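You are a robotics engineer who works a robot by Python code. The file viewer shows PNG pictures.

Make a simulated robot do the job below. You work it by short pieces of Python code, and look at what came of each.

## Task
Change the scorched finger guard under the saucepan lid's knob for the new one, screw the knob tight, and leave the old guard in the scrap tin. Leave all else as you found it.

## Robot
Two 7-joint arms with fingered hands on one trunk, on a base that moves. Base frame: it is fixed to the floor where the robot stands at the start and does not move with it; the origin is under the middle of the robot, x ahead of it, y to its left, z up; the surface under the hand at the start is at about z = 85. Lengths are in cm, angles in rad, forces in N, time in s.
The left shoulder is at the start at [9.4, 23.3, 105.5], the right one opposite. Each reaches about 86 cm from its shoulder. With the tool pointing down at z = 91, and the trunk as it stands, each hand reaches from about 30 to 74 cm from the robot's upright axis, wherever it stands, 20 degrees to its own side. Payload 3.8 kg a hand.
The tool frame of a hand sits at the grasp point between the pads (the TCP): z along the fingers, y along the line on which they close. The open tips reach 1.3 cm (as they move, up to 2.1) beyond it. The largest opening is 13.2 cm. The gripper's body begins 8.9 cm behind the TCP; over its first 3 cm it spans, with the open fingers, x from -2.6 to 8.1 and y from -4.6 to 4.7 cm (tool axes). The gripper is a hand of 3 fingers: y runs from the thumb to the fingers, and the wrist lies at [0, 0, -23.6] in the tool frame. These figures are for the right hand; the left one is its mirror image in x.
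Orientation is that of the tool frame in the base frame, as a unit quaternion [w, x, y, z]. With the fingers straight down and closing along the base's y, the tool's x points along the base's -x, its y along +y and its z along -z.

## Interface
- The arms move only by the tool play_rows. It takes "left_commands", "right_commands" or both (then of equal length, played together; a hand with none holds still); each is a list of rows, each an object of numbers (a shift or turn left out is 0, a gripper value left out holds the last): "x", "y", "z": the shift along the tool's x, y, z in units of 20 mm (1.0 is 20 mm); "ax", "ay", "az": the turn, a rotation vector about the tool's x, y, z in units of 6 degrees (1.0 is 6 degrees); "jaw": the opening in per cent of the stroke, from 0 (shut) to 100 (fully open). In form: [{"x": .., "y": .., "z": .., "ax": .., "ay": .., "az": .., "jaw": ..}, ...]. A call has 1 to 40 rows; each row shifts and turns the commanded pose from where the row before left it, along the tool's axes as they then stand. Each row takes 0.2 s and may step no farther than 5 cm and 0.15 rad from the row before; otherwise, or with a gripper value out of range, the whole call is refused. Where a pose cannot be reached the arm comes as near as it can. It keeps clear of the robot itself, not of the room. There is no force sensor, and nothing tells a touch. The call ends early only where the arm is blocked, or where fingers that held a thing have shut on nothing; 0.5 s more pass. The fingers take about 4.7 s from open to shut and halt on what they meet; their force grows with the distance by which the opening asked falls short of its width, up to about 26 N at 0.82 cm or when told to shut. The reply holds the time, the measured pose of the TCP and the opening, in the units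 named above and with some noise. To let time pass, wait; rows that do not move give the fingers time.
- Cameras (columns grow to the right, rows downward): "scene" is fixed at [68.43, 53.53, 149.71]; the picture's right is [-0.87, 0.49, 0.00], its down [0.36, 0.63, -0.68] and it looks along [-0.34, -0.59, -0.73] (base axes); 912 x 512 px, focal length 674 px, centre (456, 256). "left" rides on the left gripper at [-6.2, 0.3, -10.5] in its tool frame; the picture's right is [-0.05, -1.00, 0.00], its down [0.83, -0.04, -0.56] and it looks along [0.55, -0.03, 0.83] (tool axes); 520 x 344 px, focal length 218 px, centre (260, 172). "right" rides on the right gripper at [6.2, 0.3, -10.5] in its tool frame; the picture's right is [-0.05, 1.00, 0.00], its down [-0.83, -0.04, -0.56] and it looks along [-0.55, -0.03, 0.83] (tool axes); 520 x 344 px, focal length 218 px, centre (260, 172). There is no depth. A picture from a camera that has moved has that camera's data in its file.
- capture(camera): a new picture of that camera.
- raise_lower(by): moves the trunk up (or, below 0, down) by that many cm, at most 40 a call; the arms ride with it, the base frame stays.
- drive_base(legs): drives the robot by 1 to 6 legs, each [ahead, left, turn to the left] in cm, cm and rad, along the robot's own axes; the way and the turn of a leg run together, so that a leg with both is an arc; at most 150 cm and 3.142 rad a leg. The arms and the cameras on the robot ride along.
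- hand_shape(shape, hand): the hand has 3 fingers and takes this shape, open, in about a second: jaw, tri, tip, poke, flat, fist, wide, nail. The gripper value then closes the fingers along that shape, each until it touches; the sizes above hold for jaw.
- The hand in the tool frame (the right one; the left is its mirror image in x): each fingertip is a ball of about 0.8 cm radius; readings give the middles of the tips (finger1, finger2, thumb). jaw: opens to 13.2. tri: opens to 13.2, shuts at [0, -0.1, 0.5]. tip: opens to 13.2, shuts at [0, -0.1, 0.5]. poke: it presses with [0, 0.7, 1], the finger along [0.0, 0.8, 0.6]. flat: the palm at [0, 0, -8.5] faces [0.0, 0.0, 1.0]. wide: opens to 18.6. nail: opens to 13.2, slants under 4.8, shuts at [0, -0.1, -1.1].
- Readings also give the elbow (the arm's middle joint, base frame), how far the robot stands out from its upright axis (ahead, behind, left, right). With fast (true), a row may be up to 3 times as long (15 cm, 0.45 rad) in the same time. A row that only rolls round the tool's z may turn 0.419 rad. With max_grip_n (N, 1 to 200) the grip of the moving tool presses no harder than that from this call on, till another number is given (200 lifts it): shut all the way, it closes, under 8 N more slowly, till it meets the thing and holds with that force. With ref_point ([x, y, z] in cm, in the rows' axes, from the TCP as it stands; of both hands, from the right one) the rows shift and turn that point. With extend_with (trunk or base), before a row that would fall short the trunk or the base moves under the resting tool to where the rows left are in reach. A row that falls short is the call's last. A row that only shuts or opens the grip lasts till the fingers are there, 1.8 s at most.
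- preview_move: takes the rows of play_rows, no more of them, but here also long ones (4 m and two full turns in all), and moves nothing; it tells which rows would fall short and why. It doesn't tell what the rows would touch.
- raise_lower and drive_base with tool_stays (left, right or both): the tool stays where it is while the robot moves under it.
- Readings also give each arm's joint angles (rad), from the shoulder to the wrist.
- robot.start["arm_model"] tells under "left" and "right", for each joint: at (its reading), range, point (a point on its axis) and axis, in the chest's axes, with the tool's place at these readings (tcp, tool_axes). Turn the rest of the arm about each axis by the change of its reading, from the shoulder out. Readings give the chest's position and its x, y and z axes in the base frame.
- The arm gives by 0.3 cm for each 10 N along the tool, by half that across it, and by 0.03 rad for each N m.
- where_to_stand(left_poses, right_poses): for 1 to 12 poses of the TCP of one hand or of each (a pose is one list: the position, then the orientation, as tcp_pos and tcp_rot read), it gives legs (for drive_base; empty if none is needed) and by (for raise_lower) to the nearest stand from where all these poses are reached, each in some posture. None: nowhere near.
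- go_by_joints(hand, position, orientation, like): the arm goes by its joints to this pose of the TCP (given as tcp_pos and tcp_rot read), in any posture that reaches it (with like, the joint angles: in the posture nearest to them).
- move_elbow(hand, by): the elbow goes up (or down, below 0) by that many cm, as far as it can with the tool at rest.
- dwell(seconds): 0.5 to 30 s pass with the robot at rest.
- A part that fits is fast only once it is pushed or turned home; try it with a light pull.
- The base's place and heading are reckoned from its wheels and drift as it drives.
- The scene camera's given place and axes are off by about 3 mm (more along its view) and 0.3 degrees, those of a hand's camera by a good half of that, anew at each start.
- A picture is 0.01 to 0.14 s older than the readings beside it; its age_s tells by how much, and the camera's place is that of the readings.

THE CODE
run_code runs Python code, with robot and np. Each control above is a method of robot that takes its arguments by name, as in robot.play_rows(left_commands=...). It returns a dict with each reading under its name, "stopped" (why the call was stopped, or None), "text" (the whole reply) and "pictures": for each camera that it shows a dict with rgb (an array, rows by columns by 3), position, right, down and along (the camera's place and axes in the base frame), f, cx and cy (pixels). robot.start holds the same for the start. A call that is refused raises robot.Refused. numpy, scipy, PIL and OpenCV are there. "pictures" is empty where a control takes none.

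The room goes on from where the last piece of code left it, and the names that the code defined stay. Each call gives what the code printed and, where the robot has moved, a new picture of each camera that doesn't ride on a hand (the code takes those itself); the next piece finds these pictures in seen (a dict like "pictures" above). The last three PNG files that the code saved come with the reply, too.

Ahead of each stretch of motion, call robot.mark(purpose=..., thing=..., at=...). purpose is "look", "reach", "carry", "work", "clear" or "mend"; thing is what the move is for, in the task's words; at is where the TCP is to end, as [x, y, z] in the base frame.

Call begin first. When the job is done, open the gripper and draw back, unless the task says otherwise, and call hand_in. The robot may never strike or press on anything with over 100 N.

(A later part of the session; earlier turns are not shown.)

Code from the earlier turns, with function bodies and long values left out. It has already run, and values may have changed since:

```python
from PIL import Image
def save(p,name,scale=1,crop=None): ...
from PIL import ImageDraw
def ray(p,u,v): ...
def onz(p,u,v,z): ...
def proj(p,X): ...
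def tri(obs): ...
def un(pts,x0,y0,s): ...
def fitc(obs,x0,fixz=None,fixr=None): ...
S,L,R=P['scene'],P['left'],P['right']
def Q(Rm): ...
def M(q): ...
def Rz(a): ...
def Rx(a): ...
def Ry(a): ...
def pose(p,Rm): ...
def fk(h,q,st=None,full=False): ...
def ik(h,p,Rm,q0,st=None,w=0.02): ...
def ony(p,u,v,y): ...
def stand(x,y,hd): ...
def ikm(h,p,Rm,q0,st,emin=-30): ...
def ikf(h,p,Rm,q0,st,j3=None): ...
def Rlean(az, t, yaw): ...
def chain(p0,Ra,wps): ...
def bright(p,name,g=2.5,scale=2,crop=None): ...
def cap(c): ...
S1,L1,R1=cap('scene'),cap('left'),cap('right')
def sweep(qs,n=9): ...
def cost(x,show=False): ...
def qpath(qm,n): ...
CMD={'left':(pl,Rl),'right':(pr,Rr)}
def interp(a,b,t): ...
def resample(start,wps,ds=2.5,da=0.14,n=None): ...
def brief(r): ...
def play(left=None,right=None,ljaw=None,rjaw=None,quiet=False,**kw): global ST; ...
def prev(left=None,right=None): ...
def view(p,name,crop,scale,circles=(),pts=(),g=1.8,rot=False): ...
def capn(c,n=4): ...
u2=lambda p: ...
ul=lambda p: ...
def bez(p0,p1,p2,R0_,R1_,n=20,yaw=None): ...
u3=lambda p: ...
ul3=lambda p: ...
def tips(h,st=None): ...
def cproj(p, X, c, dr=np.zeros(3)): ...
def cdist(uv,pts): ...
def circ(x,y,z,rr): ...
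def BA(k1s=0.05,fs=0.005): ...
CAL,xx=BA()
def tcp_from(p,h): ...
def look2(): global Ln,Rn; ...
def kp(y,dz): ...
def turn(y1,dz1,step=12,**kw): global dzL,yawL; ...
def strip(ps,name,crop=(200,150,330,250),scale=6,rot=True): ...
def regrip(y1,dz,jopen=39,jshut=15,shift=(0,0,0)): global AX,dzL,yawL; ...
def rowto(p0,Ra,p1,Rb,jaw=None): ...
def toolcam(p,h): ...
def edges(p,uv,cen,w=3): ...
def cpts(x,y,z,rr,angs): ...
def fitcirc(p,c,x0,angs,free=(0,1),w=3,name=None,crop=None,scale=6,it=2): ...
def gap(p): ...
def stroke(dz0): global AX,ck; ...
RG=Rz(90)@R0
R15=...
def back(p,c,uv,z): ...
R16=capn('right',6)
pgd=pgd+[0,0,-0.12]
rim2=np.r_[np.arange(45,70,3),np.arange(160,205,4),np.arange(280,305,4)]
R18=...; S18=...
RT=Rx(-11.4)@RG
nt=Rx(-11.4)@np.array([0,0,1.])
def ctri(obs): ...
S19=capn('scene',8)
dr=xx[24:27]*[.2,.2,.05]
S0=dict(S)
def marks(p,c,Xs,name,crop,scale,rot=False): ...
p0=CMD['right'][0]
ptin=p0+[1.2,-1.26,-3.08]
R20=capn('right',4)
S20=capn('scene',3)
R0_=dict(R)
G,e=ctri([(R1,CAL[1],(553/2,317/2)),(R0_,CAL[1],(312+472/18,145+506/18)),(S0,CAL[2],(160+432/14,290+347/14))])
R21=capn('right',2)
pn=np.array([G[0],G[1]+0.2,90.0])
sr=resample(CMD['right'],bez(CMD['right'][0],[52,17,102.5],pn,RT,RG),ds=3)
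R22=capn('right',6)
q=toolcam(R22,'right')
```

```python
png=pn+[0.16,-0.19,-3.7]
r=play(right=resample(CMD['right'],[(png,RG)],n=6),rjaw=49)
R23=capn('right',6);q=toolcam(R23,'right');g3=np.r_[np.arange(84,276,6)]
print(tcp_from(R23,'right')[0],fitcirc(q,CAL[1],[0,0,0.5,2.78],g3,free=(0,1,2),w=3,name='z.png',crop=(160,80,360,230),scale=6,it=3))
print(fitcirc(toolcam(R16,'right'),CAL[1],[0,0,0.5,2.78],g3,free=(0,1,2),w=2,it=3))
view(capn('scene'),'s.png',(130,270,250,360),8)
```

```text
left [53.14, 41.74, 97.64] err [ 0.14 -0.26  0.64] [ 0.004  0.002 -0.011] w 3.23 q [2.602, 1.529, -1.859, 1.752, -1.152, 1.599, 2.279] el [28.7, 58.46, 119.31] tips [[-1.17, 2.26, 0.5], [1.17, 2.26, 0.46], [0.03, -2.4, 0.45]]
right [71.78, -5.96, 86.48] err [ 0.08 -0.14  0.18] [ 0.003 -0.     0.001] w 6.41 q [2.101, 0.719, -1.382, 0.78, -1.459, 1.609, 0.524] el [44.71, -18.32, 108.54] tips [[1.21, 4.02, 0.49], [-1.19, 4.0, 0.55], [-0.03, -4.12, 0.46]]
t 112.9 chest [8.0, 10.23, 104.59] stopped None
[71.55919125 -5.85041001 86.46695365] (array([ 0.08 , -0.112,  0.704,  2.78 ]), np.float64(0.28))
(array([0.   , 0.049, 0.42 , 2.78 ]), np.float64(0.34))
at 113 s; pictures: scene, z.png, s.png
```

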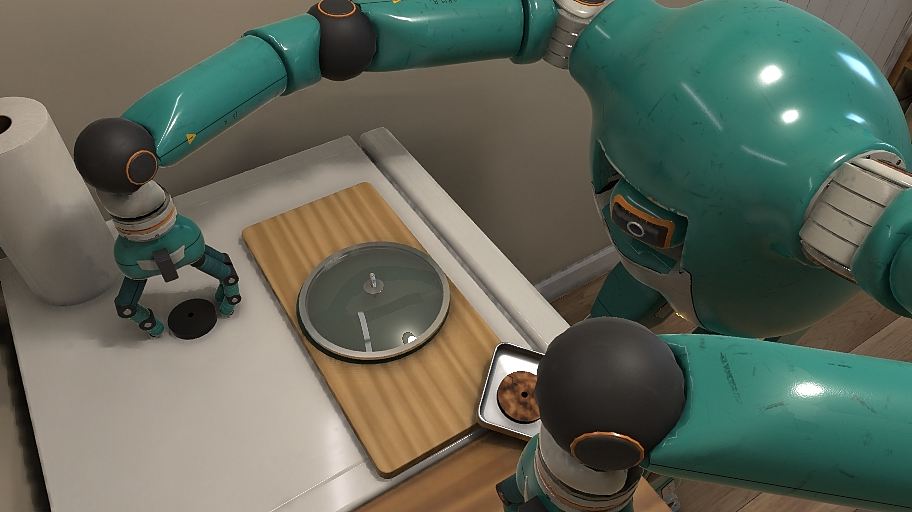

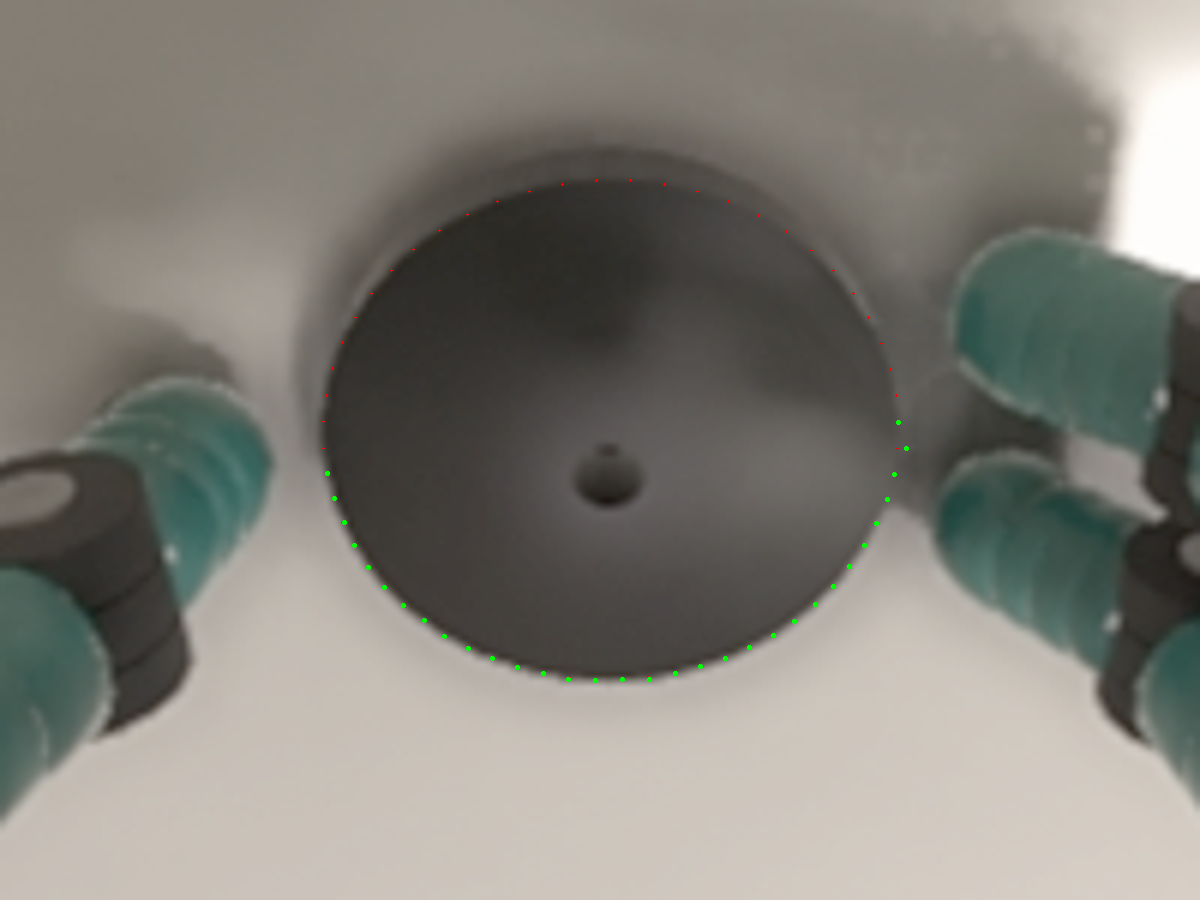

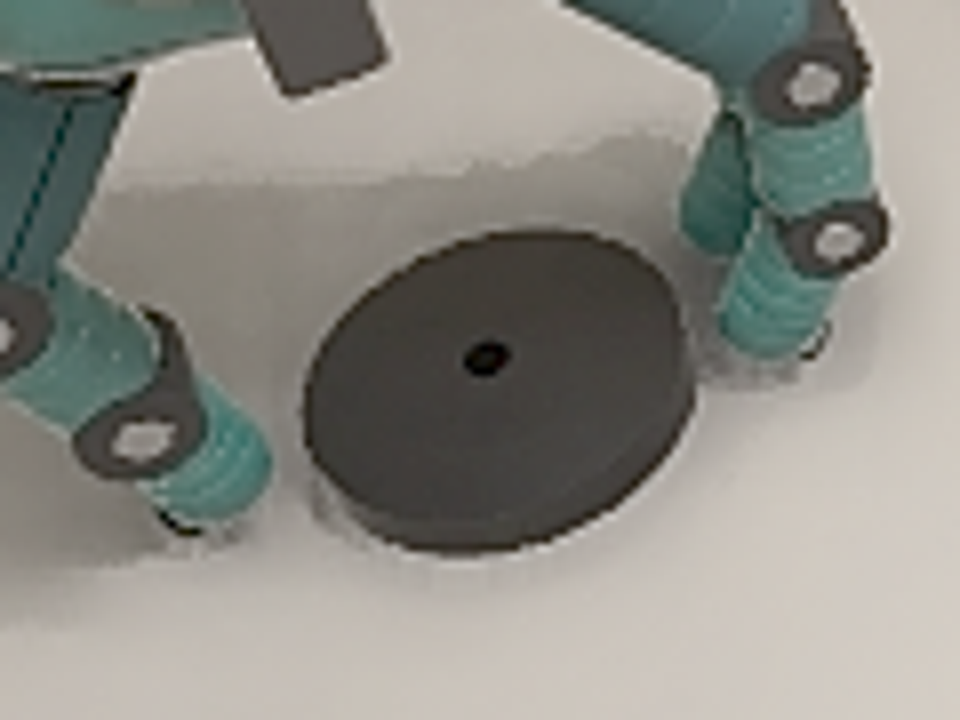

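```python
png=png+[0.12,-0.08,-0.08]
r=play(right=[(png,RG),(png,RG)],rjaw=[49,25],max_grip_n=10)
R24=capn('right',4);view(R24,'z.png',(160,80,360,230),5)
if 4.5<r['right_grip_width']<5.9:
    robot.mark(purpose='carry',thing='new finger guard',at=[51.8,3.5,90.7])
    r=play(right=resample(CMD['right'],[(png+[0,0,2.4],RG)],n=3))
    R25=capn('right',8);view(R25,'r.png',(160,80,360,230),6)
    view(capn('scene'),'s.png',(120,260,240,350),8)
```

```text
left [53.12, 41.76, 97.64] err [ 0.12 -0.24  0.64] [ 0.004  0.002 -0.011] w 3.23 q [2.602, 1.529, -1.859, 1.752, -1.152, 1.599, 2.279] el [28.7, 58.46, 119.31] tips [[-1.17, 2.26, 0.5], [1.17, 2.26, 0.46], [0.03, -2.4, 0.45]]
right [71.72, -5.96, 86.45] err [-0.1  -0.06  0.23] [0.004 0.001 0.001] w 4.94 q [2.101, 0.716, -1.381, 0.77, -1.457, 1.609, 0.517] el [44.57, -18.25, 108.34] tips [[1.2, 3.18, 0.43], [-1.19, 3.29, 0.48], [-0.02, -3.27, 0.41]]
t 114.3 chest [7.98, 10.25, 104.59] stopped None
left [53.16, 41.74, 97.64] err [ 0.16 -0.26  0.64] [ 0.004  0.002 -0.011] w 3.23 q [2.604, 1.529, -1.859, 1.752, -1.152, 1.599, 2.279] el [28.7, 58.46, 119.31] tips [[-1.17, 2.26, 0.5], [1.17, 2.26, 0.46], [0.03, -2.4, 0.45]]
right [71.71, -6.01, 88.68] err [-0.11 -0.11  0.06] [ 0.001 -0.001  0.   ] w 4.89 q [2.136, 0.719, -1.375, 0.756, -1.454, 1.646, 0.511] el [44.74, -18.07, 109.66] tips [[1.2, 3.18, 0.43], [-1.19, 3.29, 0.48], [-0.02, -3.27, 0.41]]
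t 115.3 chest [8.02, 10.23, 104.58] stopped None
at 115 s; pictures: scene, z.png, r.png, s.png
```

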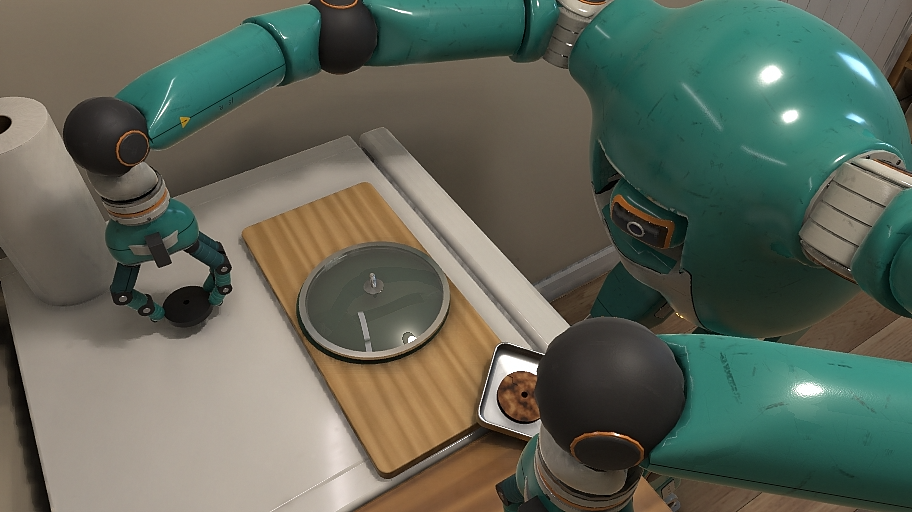

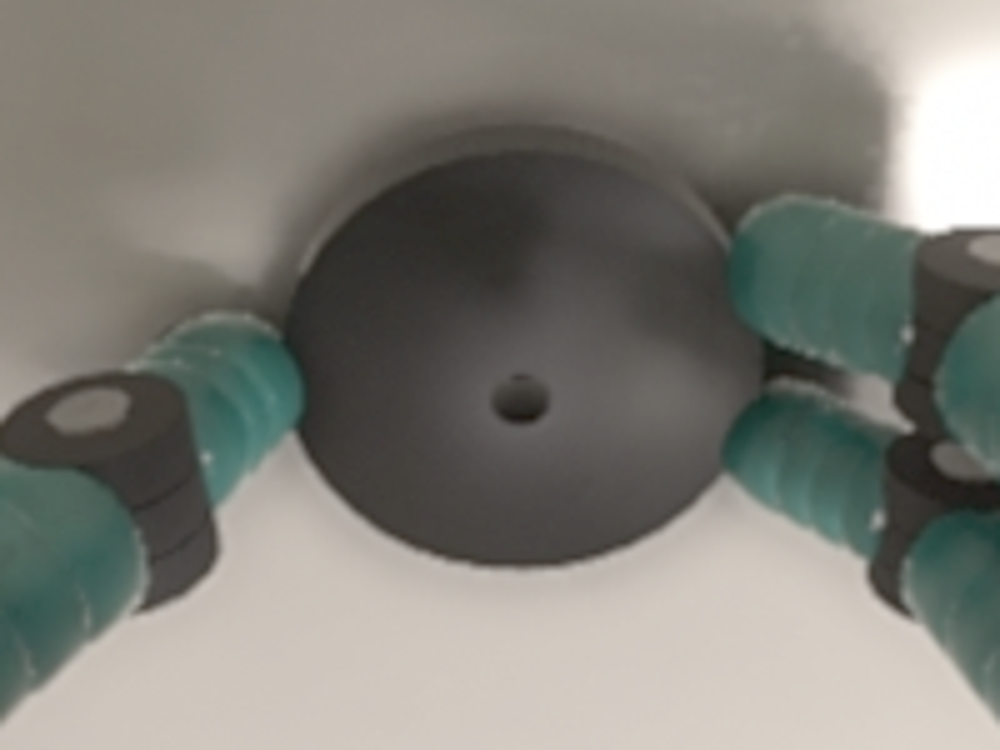

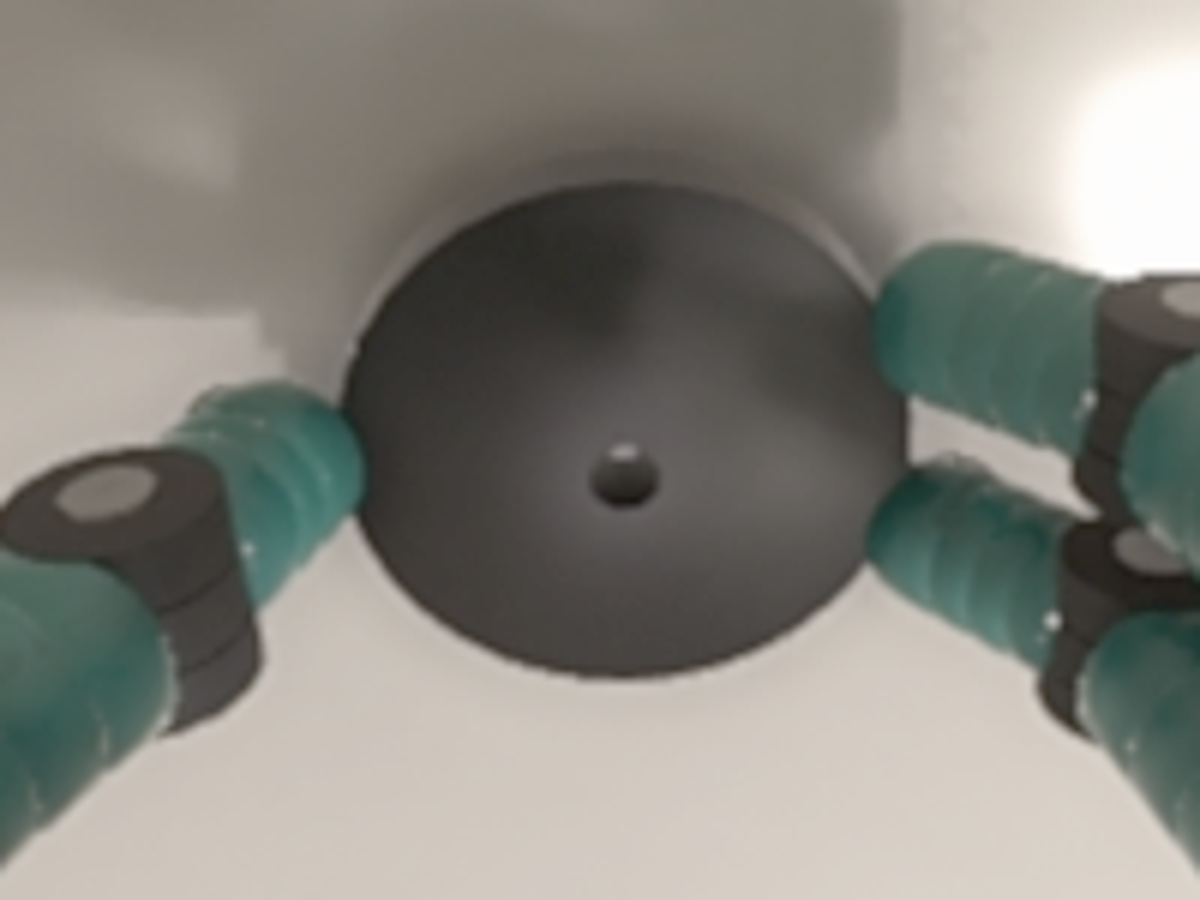

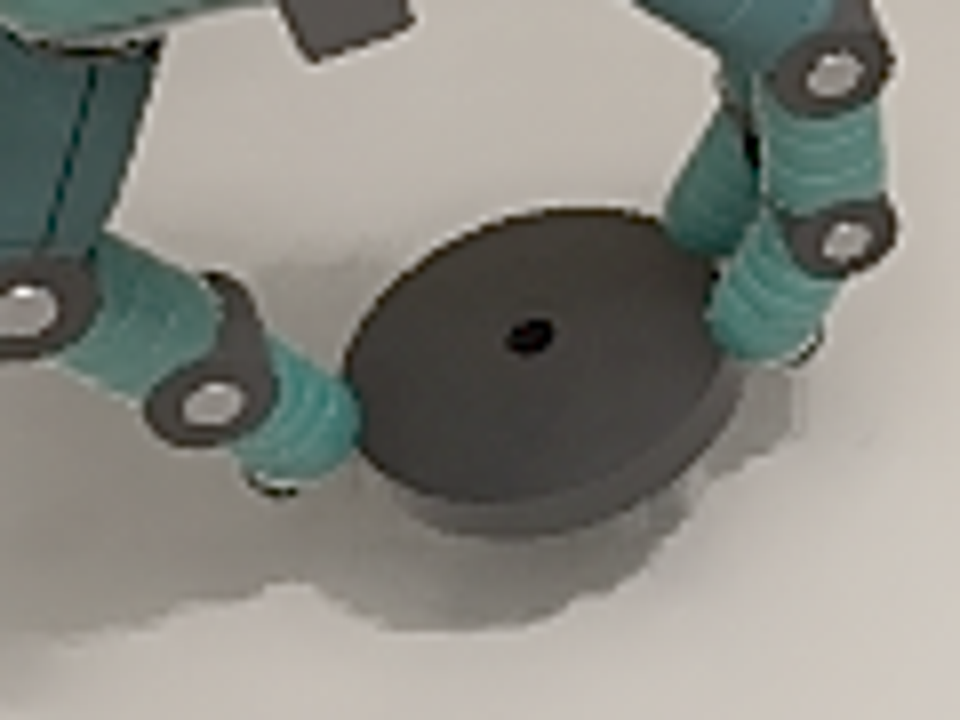

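```python
p0=CMD['right'][0];pov=pgd+[0,0,3.1]
t=np.linspace(0,1,25)[1:,None]
c1=p0+[-2,1,5];c2=pov+[4,-2,3.5]
Pb=(1-t)**3*p0+3*t*(1-t)**2*c1+3*t*t*(1-t)*c2+t**3*pov
sr=resample(CMD['right'],[(p,RG) for p in Pb],ds=2.0)
r=play(right=sr)
R26=capn('right',8);S26=capn('scene',8)
strip([R18,R26],'r.png',(130,10,400,225),3.2,rot=False);strip([S18,S26],'s.png',(335,230,415,310),10,rot=False)
rim3=np.r_[np.arange(50,85,3),np.arange(150,215,3),np.arange(265,300,3)]
for p_,z_ in [(R15,6.1),(R18,5.9),(R26,6.0)]:
    print(tcp_from(p_,'right')[0].round(2),fitcirc(toolcam(p_,'right'),CAL[1],[0,0,z_,8.96],rim3,free=(0,1,2),w=3,it=3,name='z.png',crop=(130,0,400,225),scale=4))
```

```text
left [53.15, 41.75, 97.63] err [ 0.15 -0.25  0.63] [ 0.004  0.002 -0.011] w 3.22 q [2.602, 1.529, -1.859, 1.752, -1.152, 1.599, 2.279] el [28.7, 58.46, 119.31] tips [[-1.17, 2.26, 0.5], [1.17, 2.26, 0.46], [0.03, -2.4, 0.45]]
right [51.65, 3.53, 93.65] err [-0.15 -0.06  0.07] [ 0.001 -0.001  0.001] w 4.89 q [2.225, 0.958, -1.297, 1.773, -1.295, 1.649, 1.326] el [41.4, -24.69, 114.07] tips [[1.2, 3.18, 0.43], [-1.19, 3.29, 0.48], [-0.02, -3.27, 0.41]]
t 118.3 chest [8.01, 10.24, 104.59] stopped None
[51.52  3.32 94.01] (array([-0.207, -0.016,  6.109,  8.96 ]), np.float64(0.33))
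[51.75  3.55 93.66] (array([0.041, 0.096, 5.724, 8.96 ]), np.float64(0.33))
[51.61  3.45 93.76] (array([ 0.067, -0.036,  5.859,  8.96 ]), np.float64(0.34))
at 118 s; pictures: scene, r.png, s.png, z.png
```

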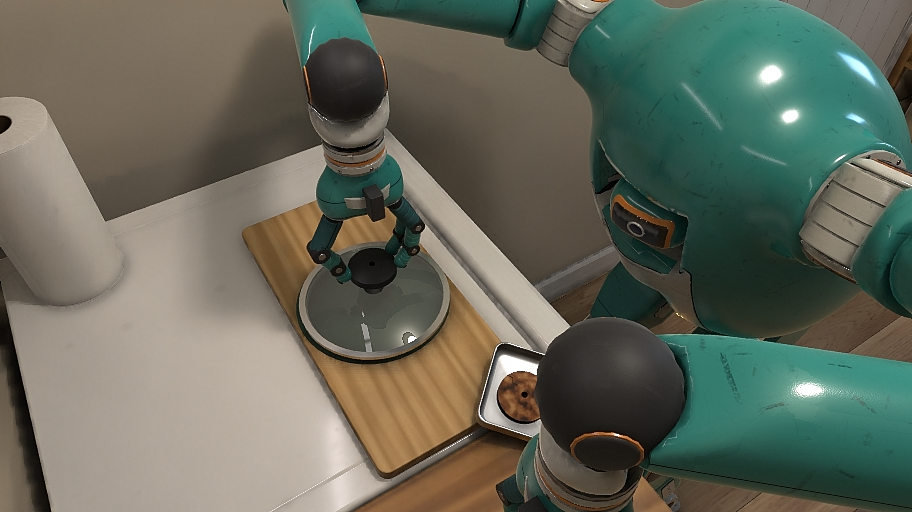

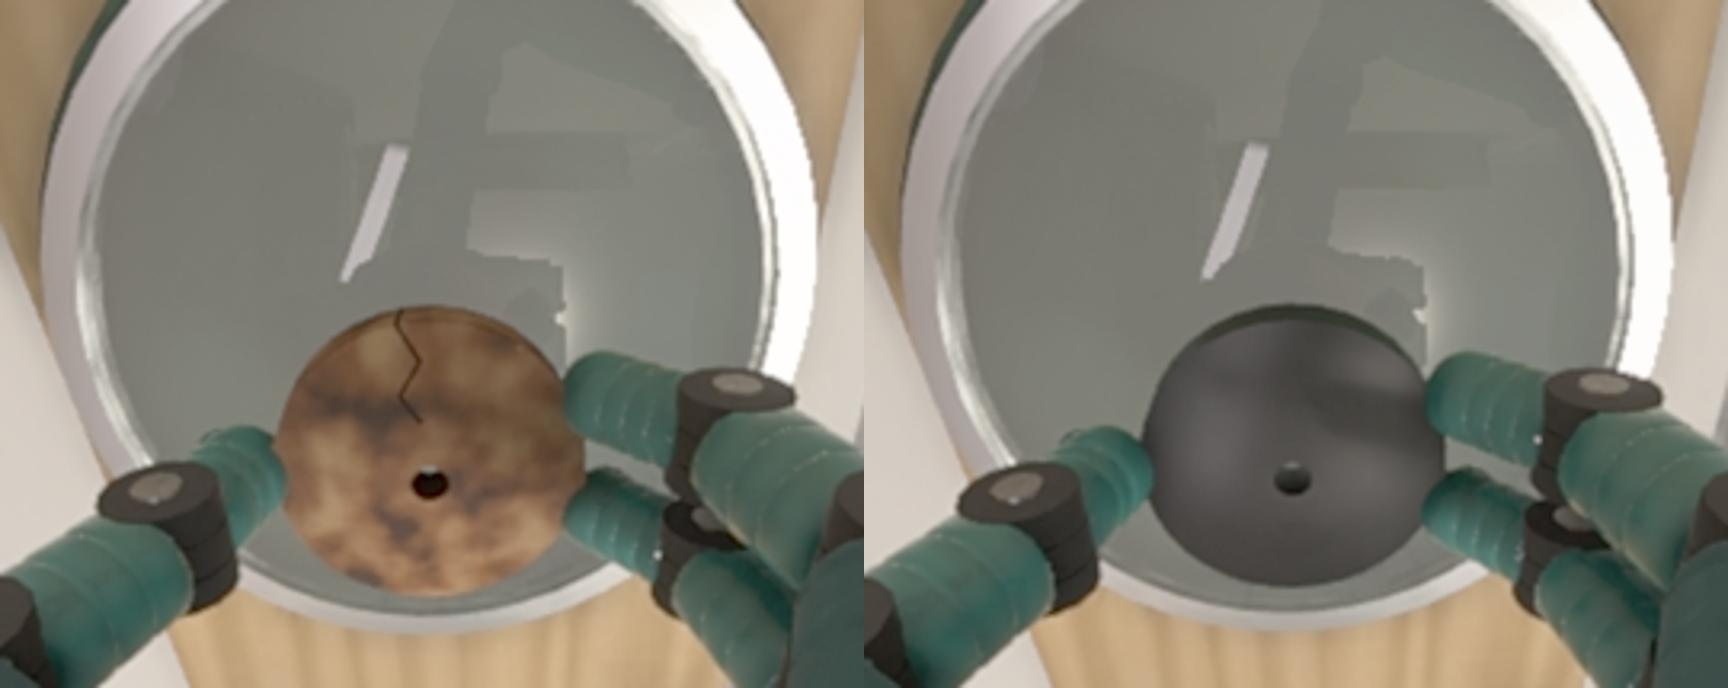

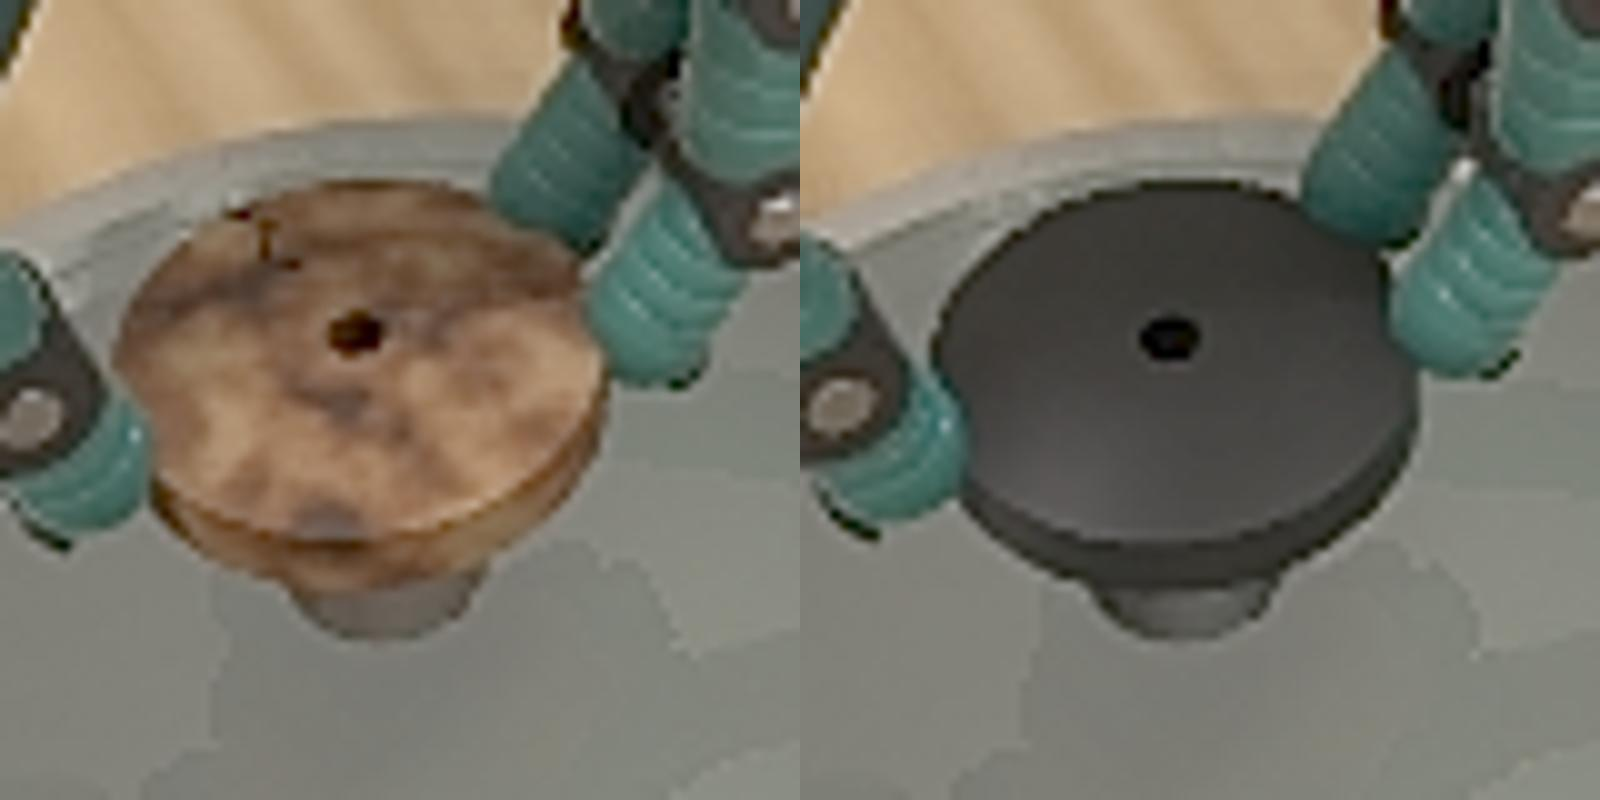

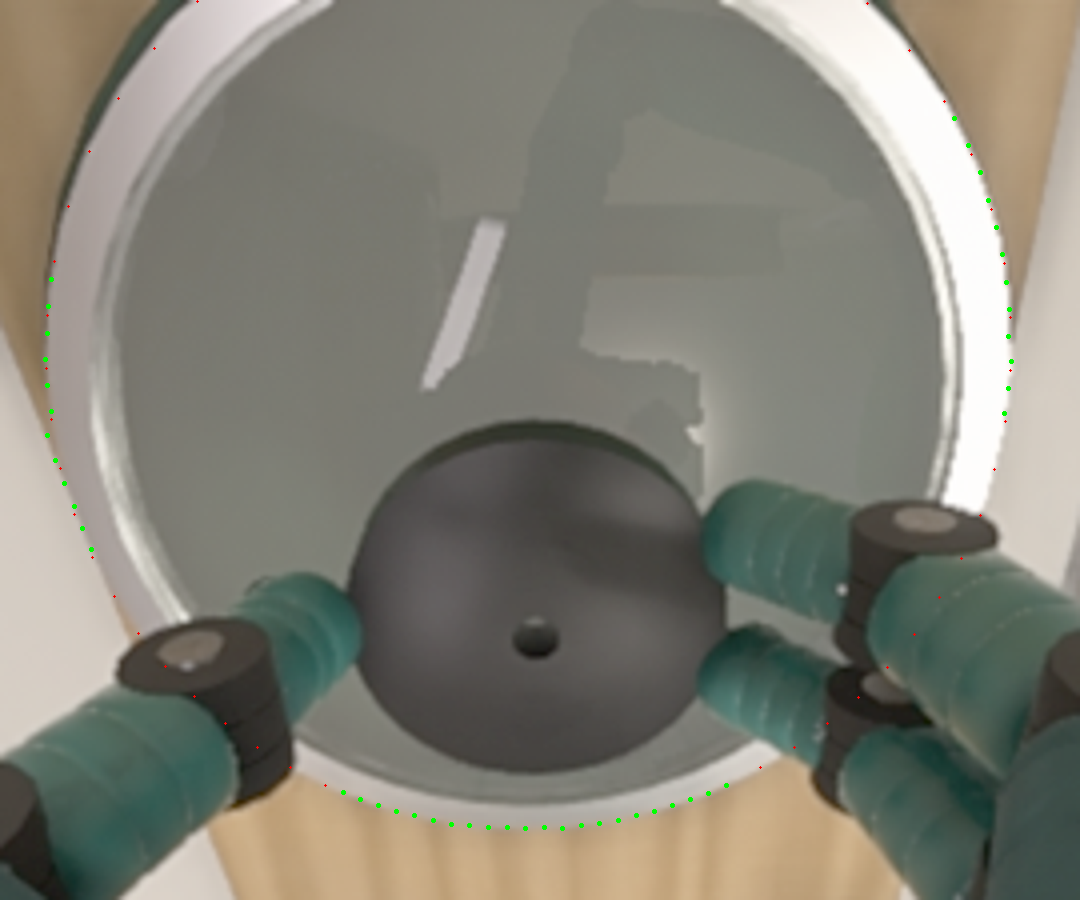

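```python
def chk(z_):
    a=capn('right',6);s=capn('scene',6)
    an=rim3 if z_>4.4 else rim2
    print('rim in tool',fitcirc(toolcam(a,'right'),CAL[1],[0,0,z_,8.96],an,free=(0,1,2),w=3,it=3),'guard',fitcirc(toolcam(a,'right'),CAL[1],[0.05,0,0.7,2.78],np.r_[np.arange(130,245,5),np.arange(-40,40,5)],free=(0,1,2),w=2,it=2))
    view(a,'r.png',(160,80,360,230),5)
    view(s,'s.png',(335,230,415,310),10);im=Image.open('s.png');d=ImageDraw.Draw(im)
    for v in [250,255,292,297]:
        u=372.25+(v-274.7)*1.5/11.7;d.ellipse([(u-335)*10-2,(v-230)*10-2,(u-335)*10+2,(v-230)*10+2],fill=(255,0,0))
    im.save('s.png');return a,s
pov=pov+[0.075,-0.06,-0.55]
r=play(right=resample(CMD['right'],[(pov,RG)],n=3))
R27,S27=chk(5.3)
```

```text
left [53.16, 41.75, 97.63] err [ 0.16 -0.25  0.63] [ 0.004  0.002 -0.011] w 3.22 q [2.602, 1.529, -1.859, 1.752, -1.152, 1.599, 2.279] el [28.7, 58.46, 119.31] tips [[-1.17, 2.26, 0.5], [1.17, 2.26, 0.46], [0.03, -2.4, 0.45]]
right [51.91, 3.49, 93.17] err [ 0.03 -0.04  0.14] [ 0.001 -0.001  0.   ] w 4.89 q [2.215, 0.956, -1.302, 1.768, -1.302, 1.641, 1.321] el [41.7, -24.49, 113.81] tips [[1.2, 3.18, 0.43], [-1.19, 3.29, 0.48], [-0.02, -3.27, 0.41]]
t 119.2 chest [8.02, 10.24, 104.59] stopped None
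rim in tool (array([0.065, 0.162, 5.283, 8.96 ]), np.float64(0.34)) guard (array([0.088, 0.016, 0.668, 2.78 ]), np.float64(0.36))
at 119 s; pictures: scene, r.png, s.png
```

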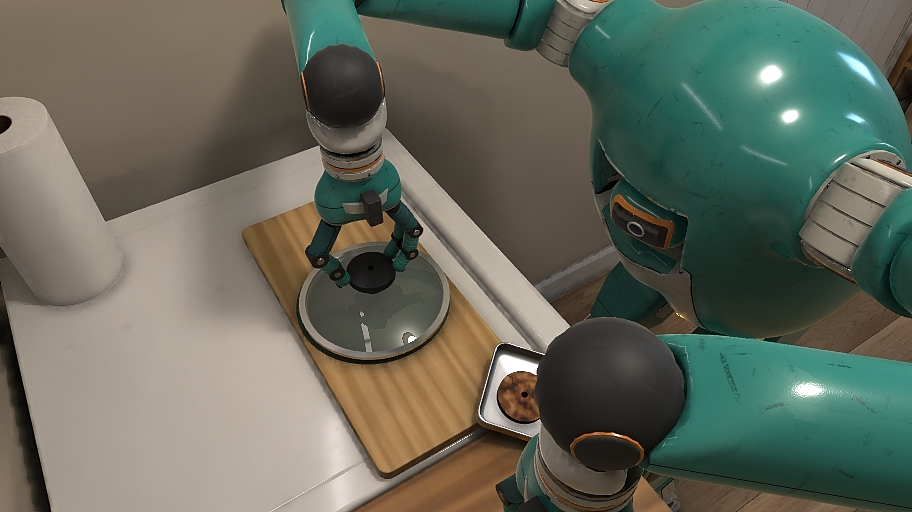

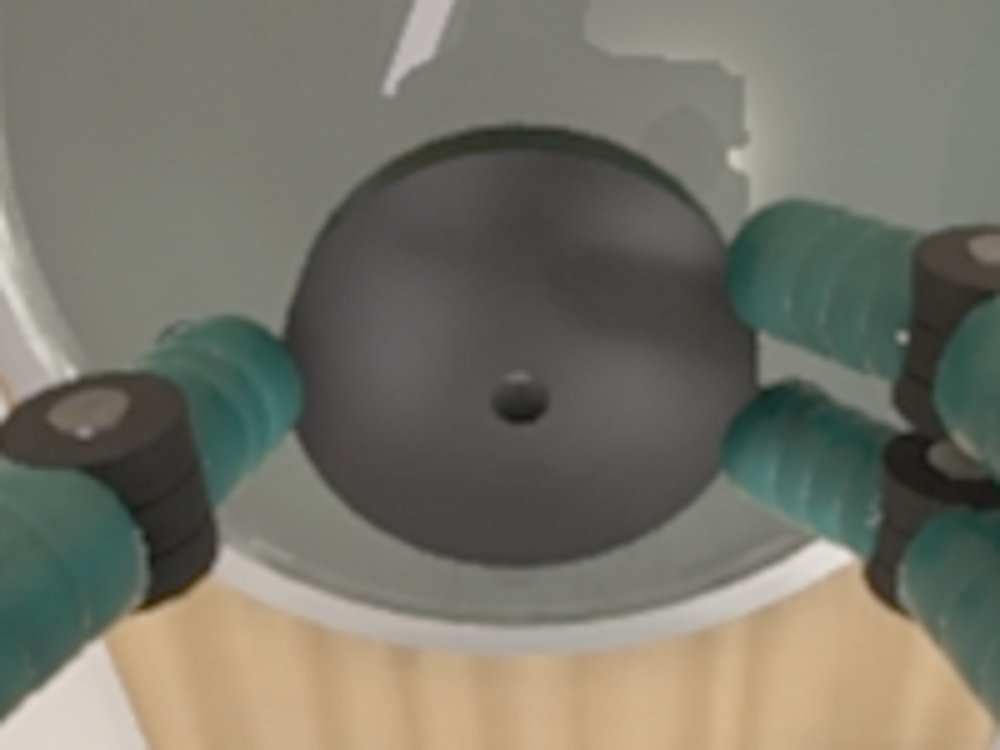

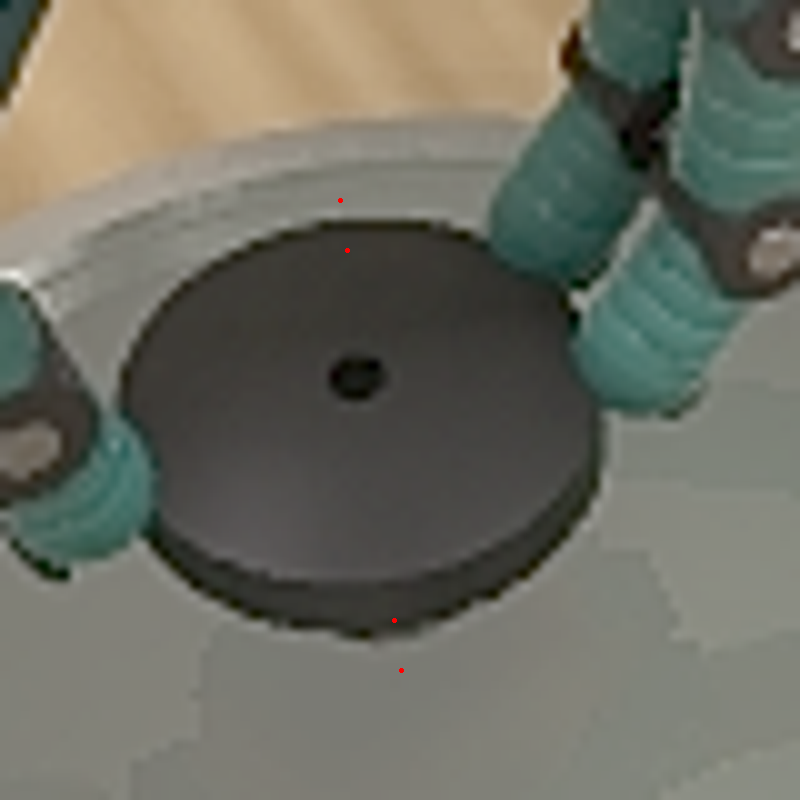

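```python
pov=pov+[-0.09,0,-0.2]
r=play(right=resample(CMD['right'],[(pov,RG)],n=2))
R28,S28=chk(5.1)
```

```text
left [53.16, 41.74, 97.64] err [ 0.16 -0.26  0.64] [ 0.004  0.002 -0.011] w 3.22 q [2.602, 1.529, -1.859, 1.752, -1.152, 1.599, 2.279] el [28.7, 58.46, 119.31] tips [[-1.17, 2.26, 0.5], [1.17, 2.26, 0.46], [0.03, -2.4, 0.45]]
right [51.72, 3.34, 93.01] err [-0.06 -0.19  0.18] [ 0.001 -0.001  0.001] w 4.89 q [2.211, 0.958, -1.302, 1.775, -1.306, 1.637, 1.323] el [41.69, -24.92, 113.27] tips [[1.2, 3.18, 0.43], [-1.19, 3.29, 0.48], [-0.02, -3.27, 0.41]]
t 119.9 chest [8.02, 10.23, 104.59] stopped None
rim in tool (array([-0.007,  0.119,  5.144,  8.96 ]), np.float64(0.34)) guard (array([0.09 , 0.012, 0.668, 2.78 ]), np.float64(0.36))
at 120 s; pictures: scene, r.png, s.png
```

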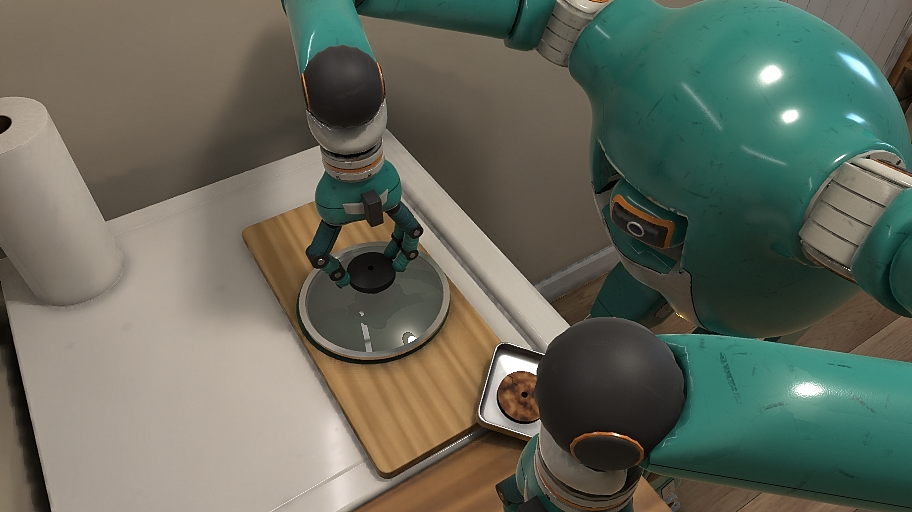

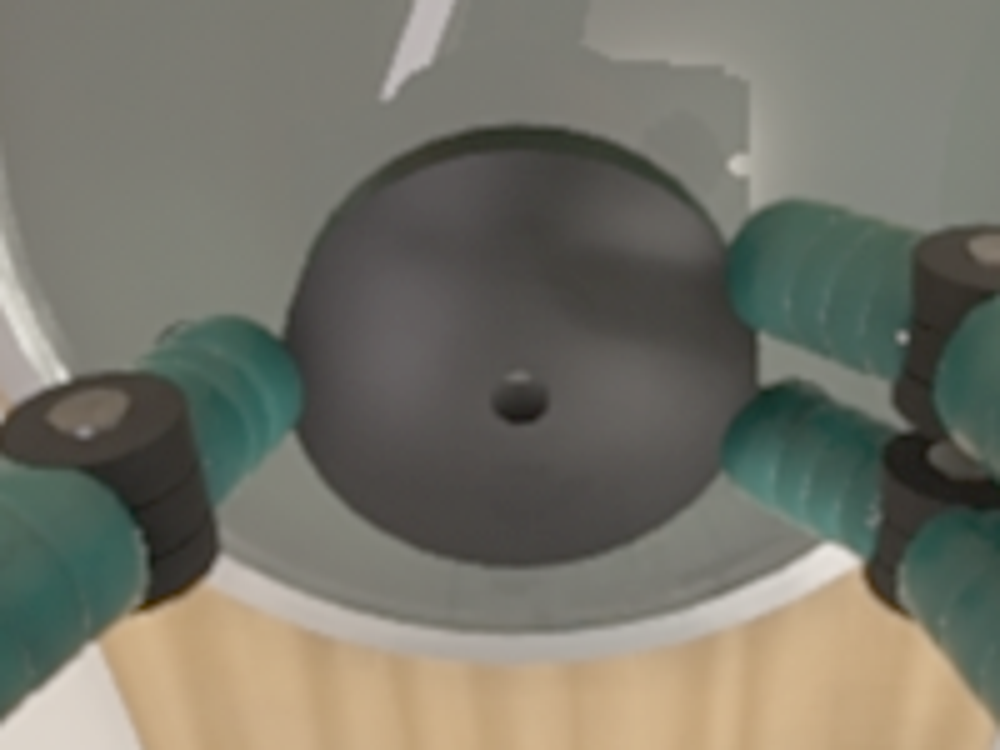

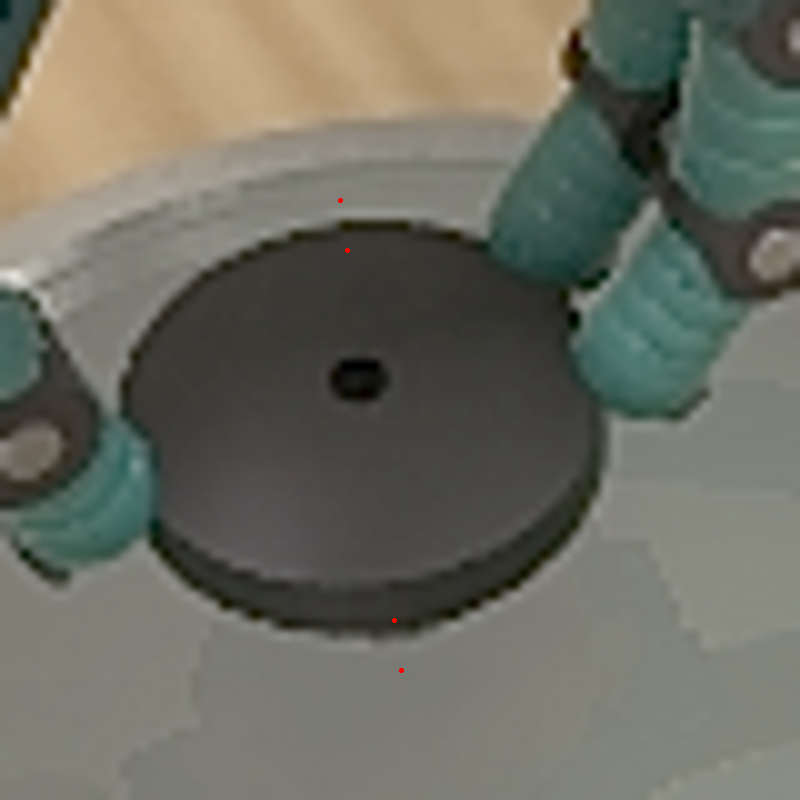

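```python
p1=pov+[-0.07,0.04,-0.08];pov=p1+[0,0,-0.55]
r=play(right=[(p1,RG)]+resample((p1,RG),[(pov,RG)],n=4))
R29,S29=chk(4.55)
```

```text
left [53.16, 41.74, 97.63] err [ 0.16 -0.26  0.63] [ 0.004  0.002 -0.011] w 3.22 q [2.602, 1.529, -1.859, 1.752, -1.152, 1.599, 2.279] el [28.7, 58.46, 119.31] tips [[-1.17, 2.26, 0.5], [1.17, 2.26, 0.46], [0.03, -2.4, 0.45]]
right [51.66, 3.33, 92.19] err [-0.05 -0.24 -0.01] [ 0.001 -0.001  0.001] w 4.88 q [2.203, 0.958, -1.307, 1.784, -1.316, 1.628, 1.328] el [41.57, -24.84, 113.64] tips [[1.2, 3.18, 0.43], [-1.19, 3.29, 0.48], [-0.02, -3.27, 0.41]]
t 121.2 chest [8.02, 10.23, 104.59] stopped None
rim in tool (array([0.054, 0.025, 4.492, 8.96 ]), np.float64(0.33)) guard (array([0.089, 0.001, 0.68 , 2.78 ]), np.float64(0.36))
at 121 s; pictures: scene, r.png, s.png
```

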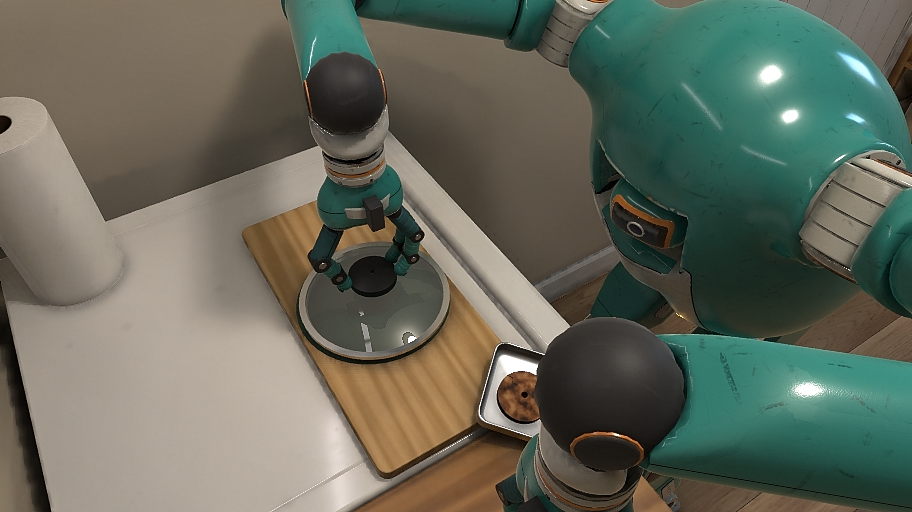

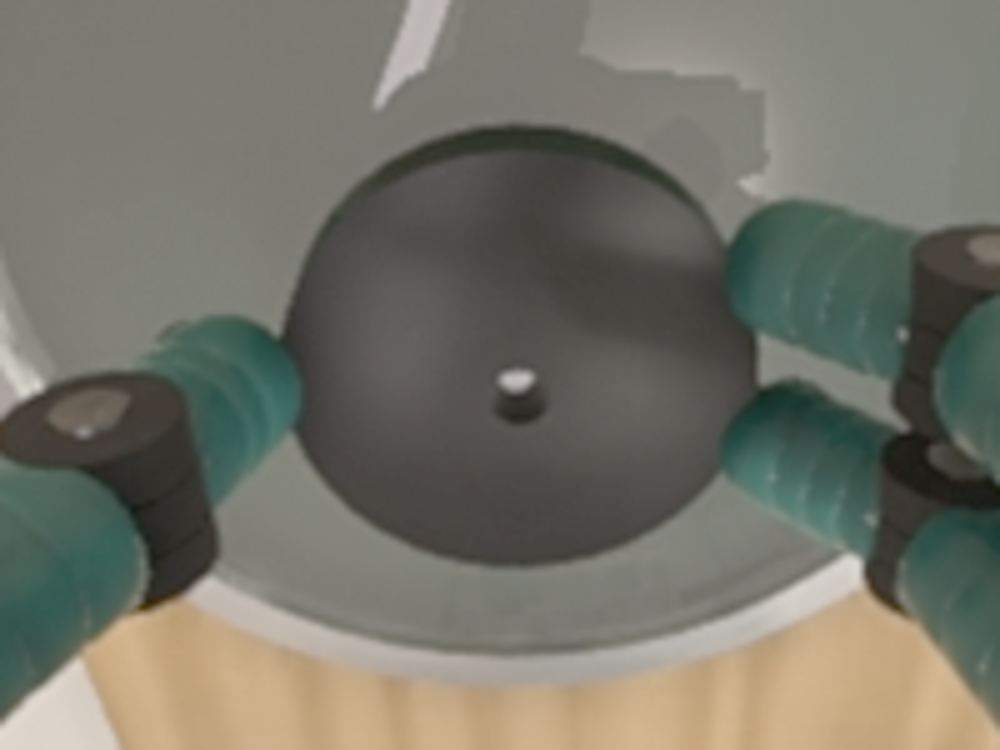

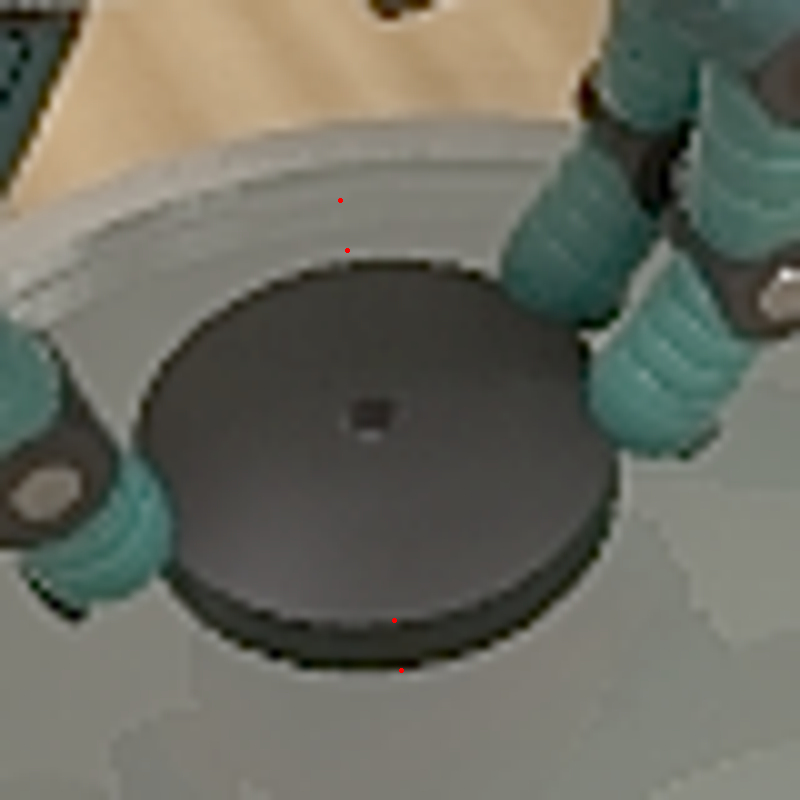

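```python
pov=pov+[0.01,0,-1.45]
r=play(right=resample(CMD['right'],[(pov,RG)],n=6))
R30,S30=chk(3.05)
```

```text
left [53.15, 41.74, 97.64] err [ 0.15 -0.26  0.64] [ 0.004  0.002 -0.011] w 3.22 q [2.602, 1.529, -1.859, 1.752, -1.152, 1.599, 2.279] el [28.7, 58.46, 119.31] tips [[-1.17, 2.26, 0.5], [1.17, 2.26, 0.46], [0.03, -2.4, 0.45]]
right [51.82, 3.48, 90.77] err [ 0.1  -0.09  0.02] [ 0.003 -0.     0.001] w 4.85 q [2.178, 0.956, -1.316, 1.798, -1.339, 1.606, 1.335] el [42.14, -24.86, 112.65] tips [[1.2, 3.18, 0.43], [-1.19, 3.29, 0.48], [-0.02, -3.27, 0.41]]
t 122.6 chest [8.01, 10.23, 104.59] stopped None
rim in tool (array([ 0.076, -0.005,  3.103,  8.96 ]), np.float64(0.19)) guard (array([0.131, 0.   , 0.583, 2.78 ]), np.float64(0.36))
at 123 s; pictures: scene, r.png, s.png
```

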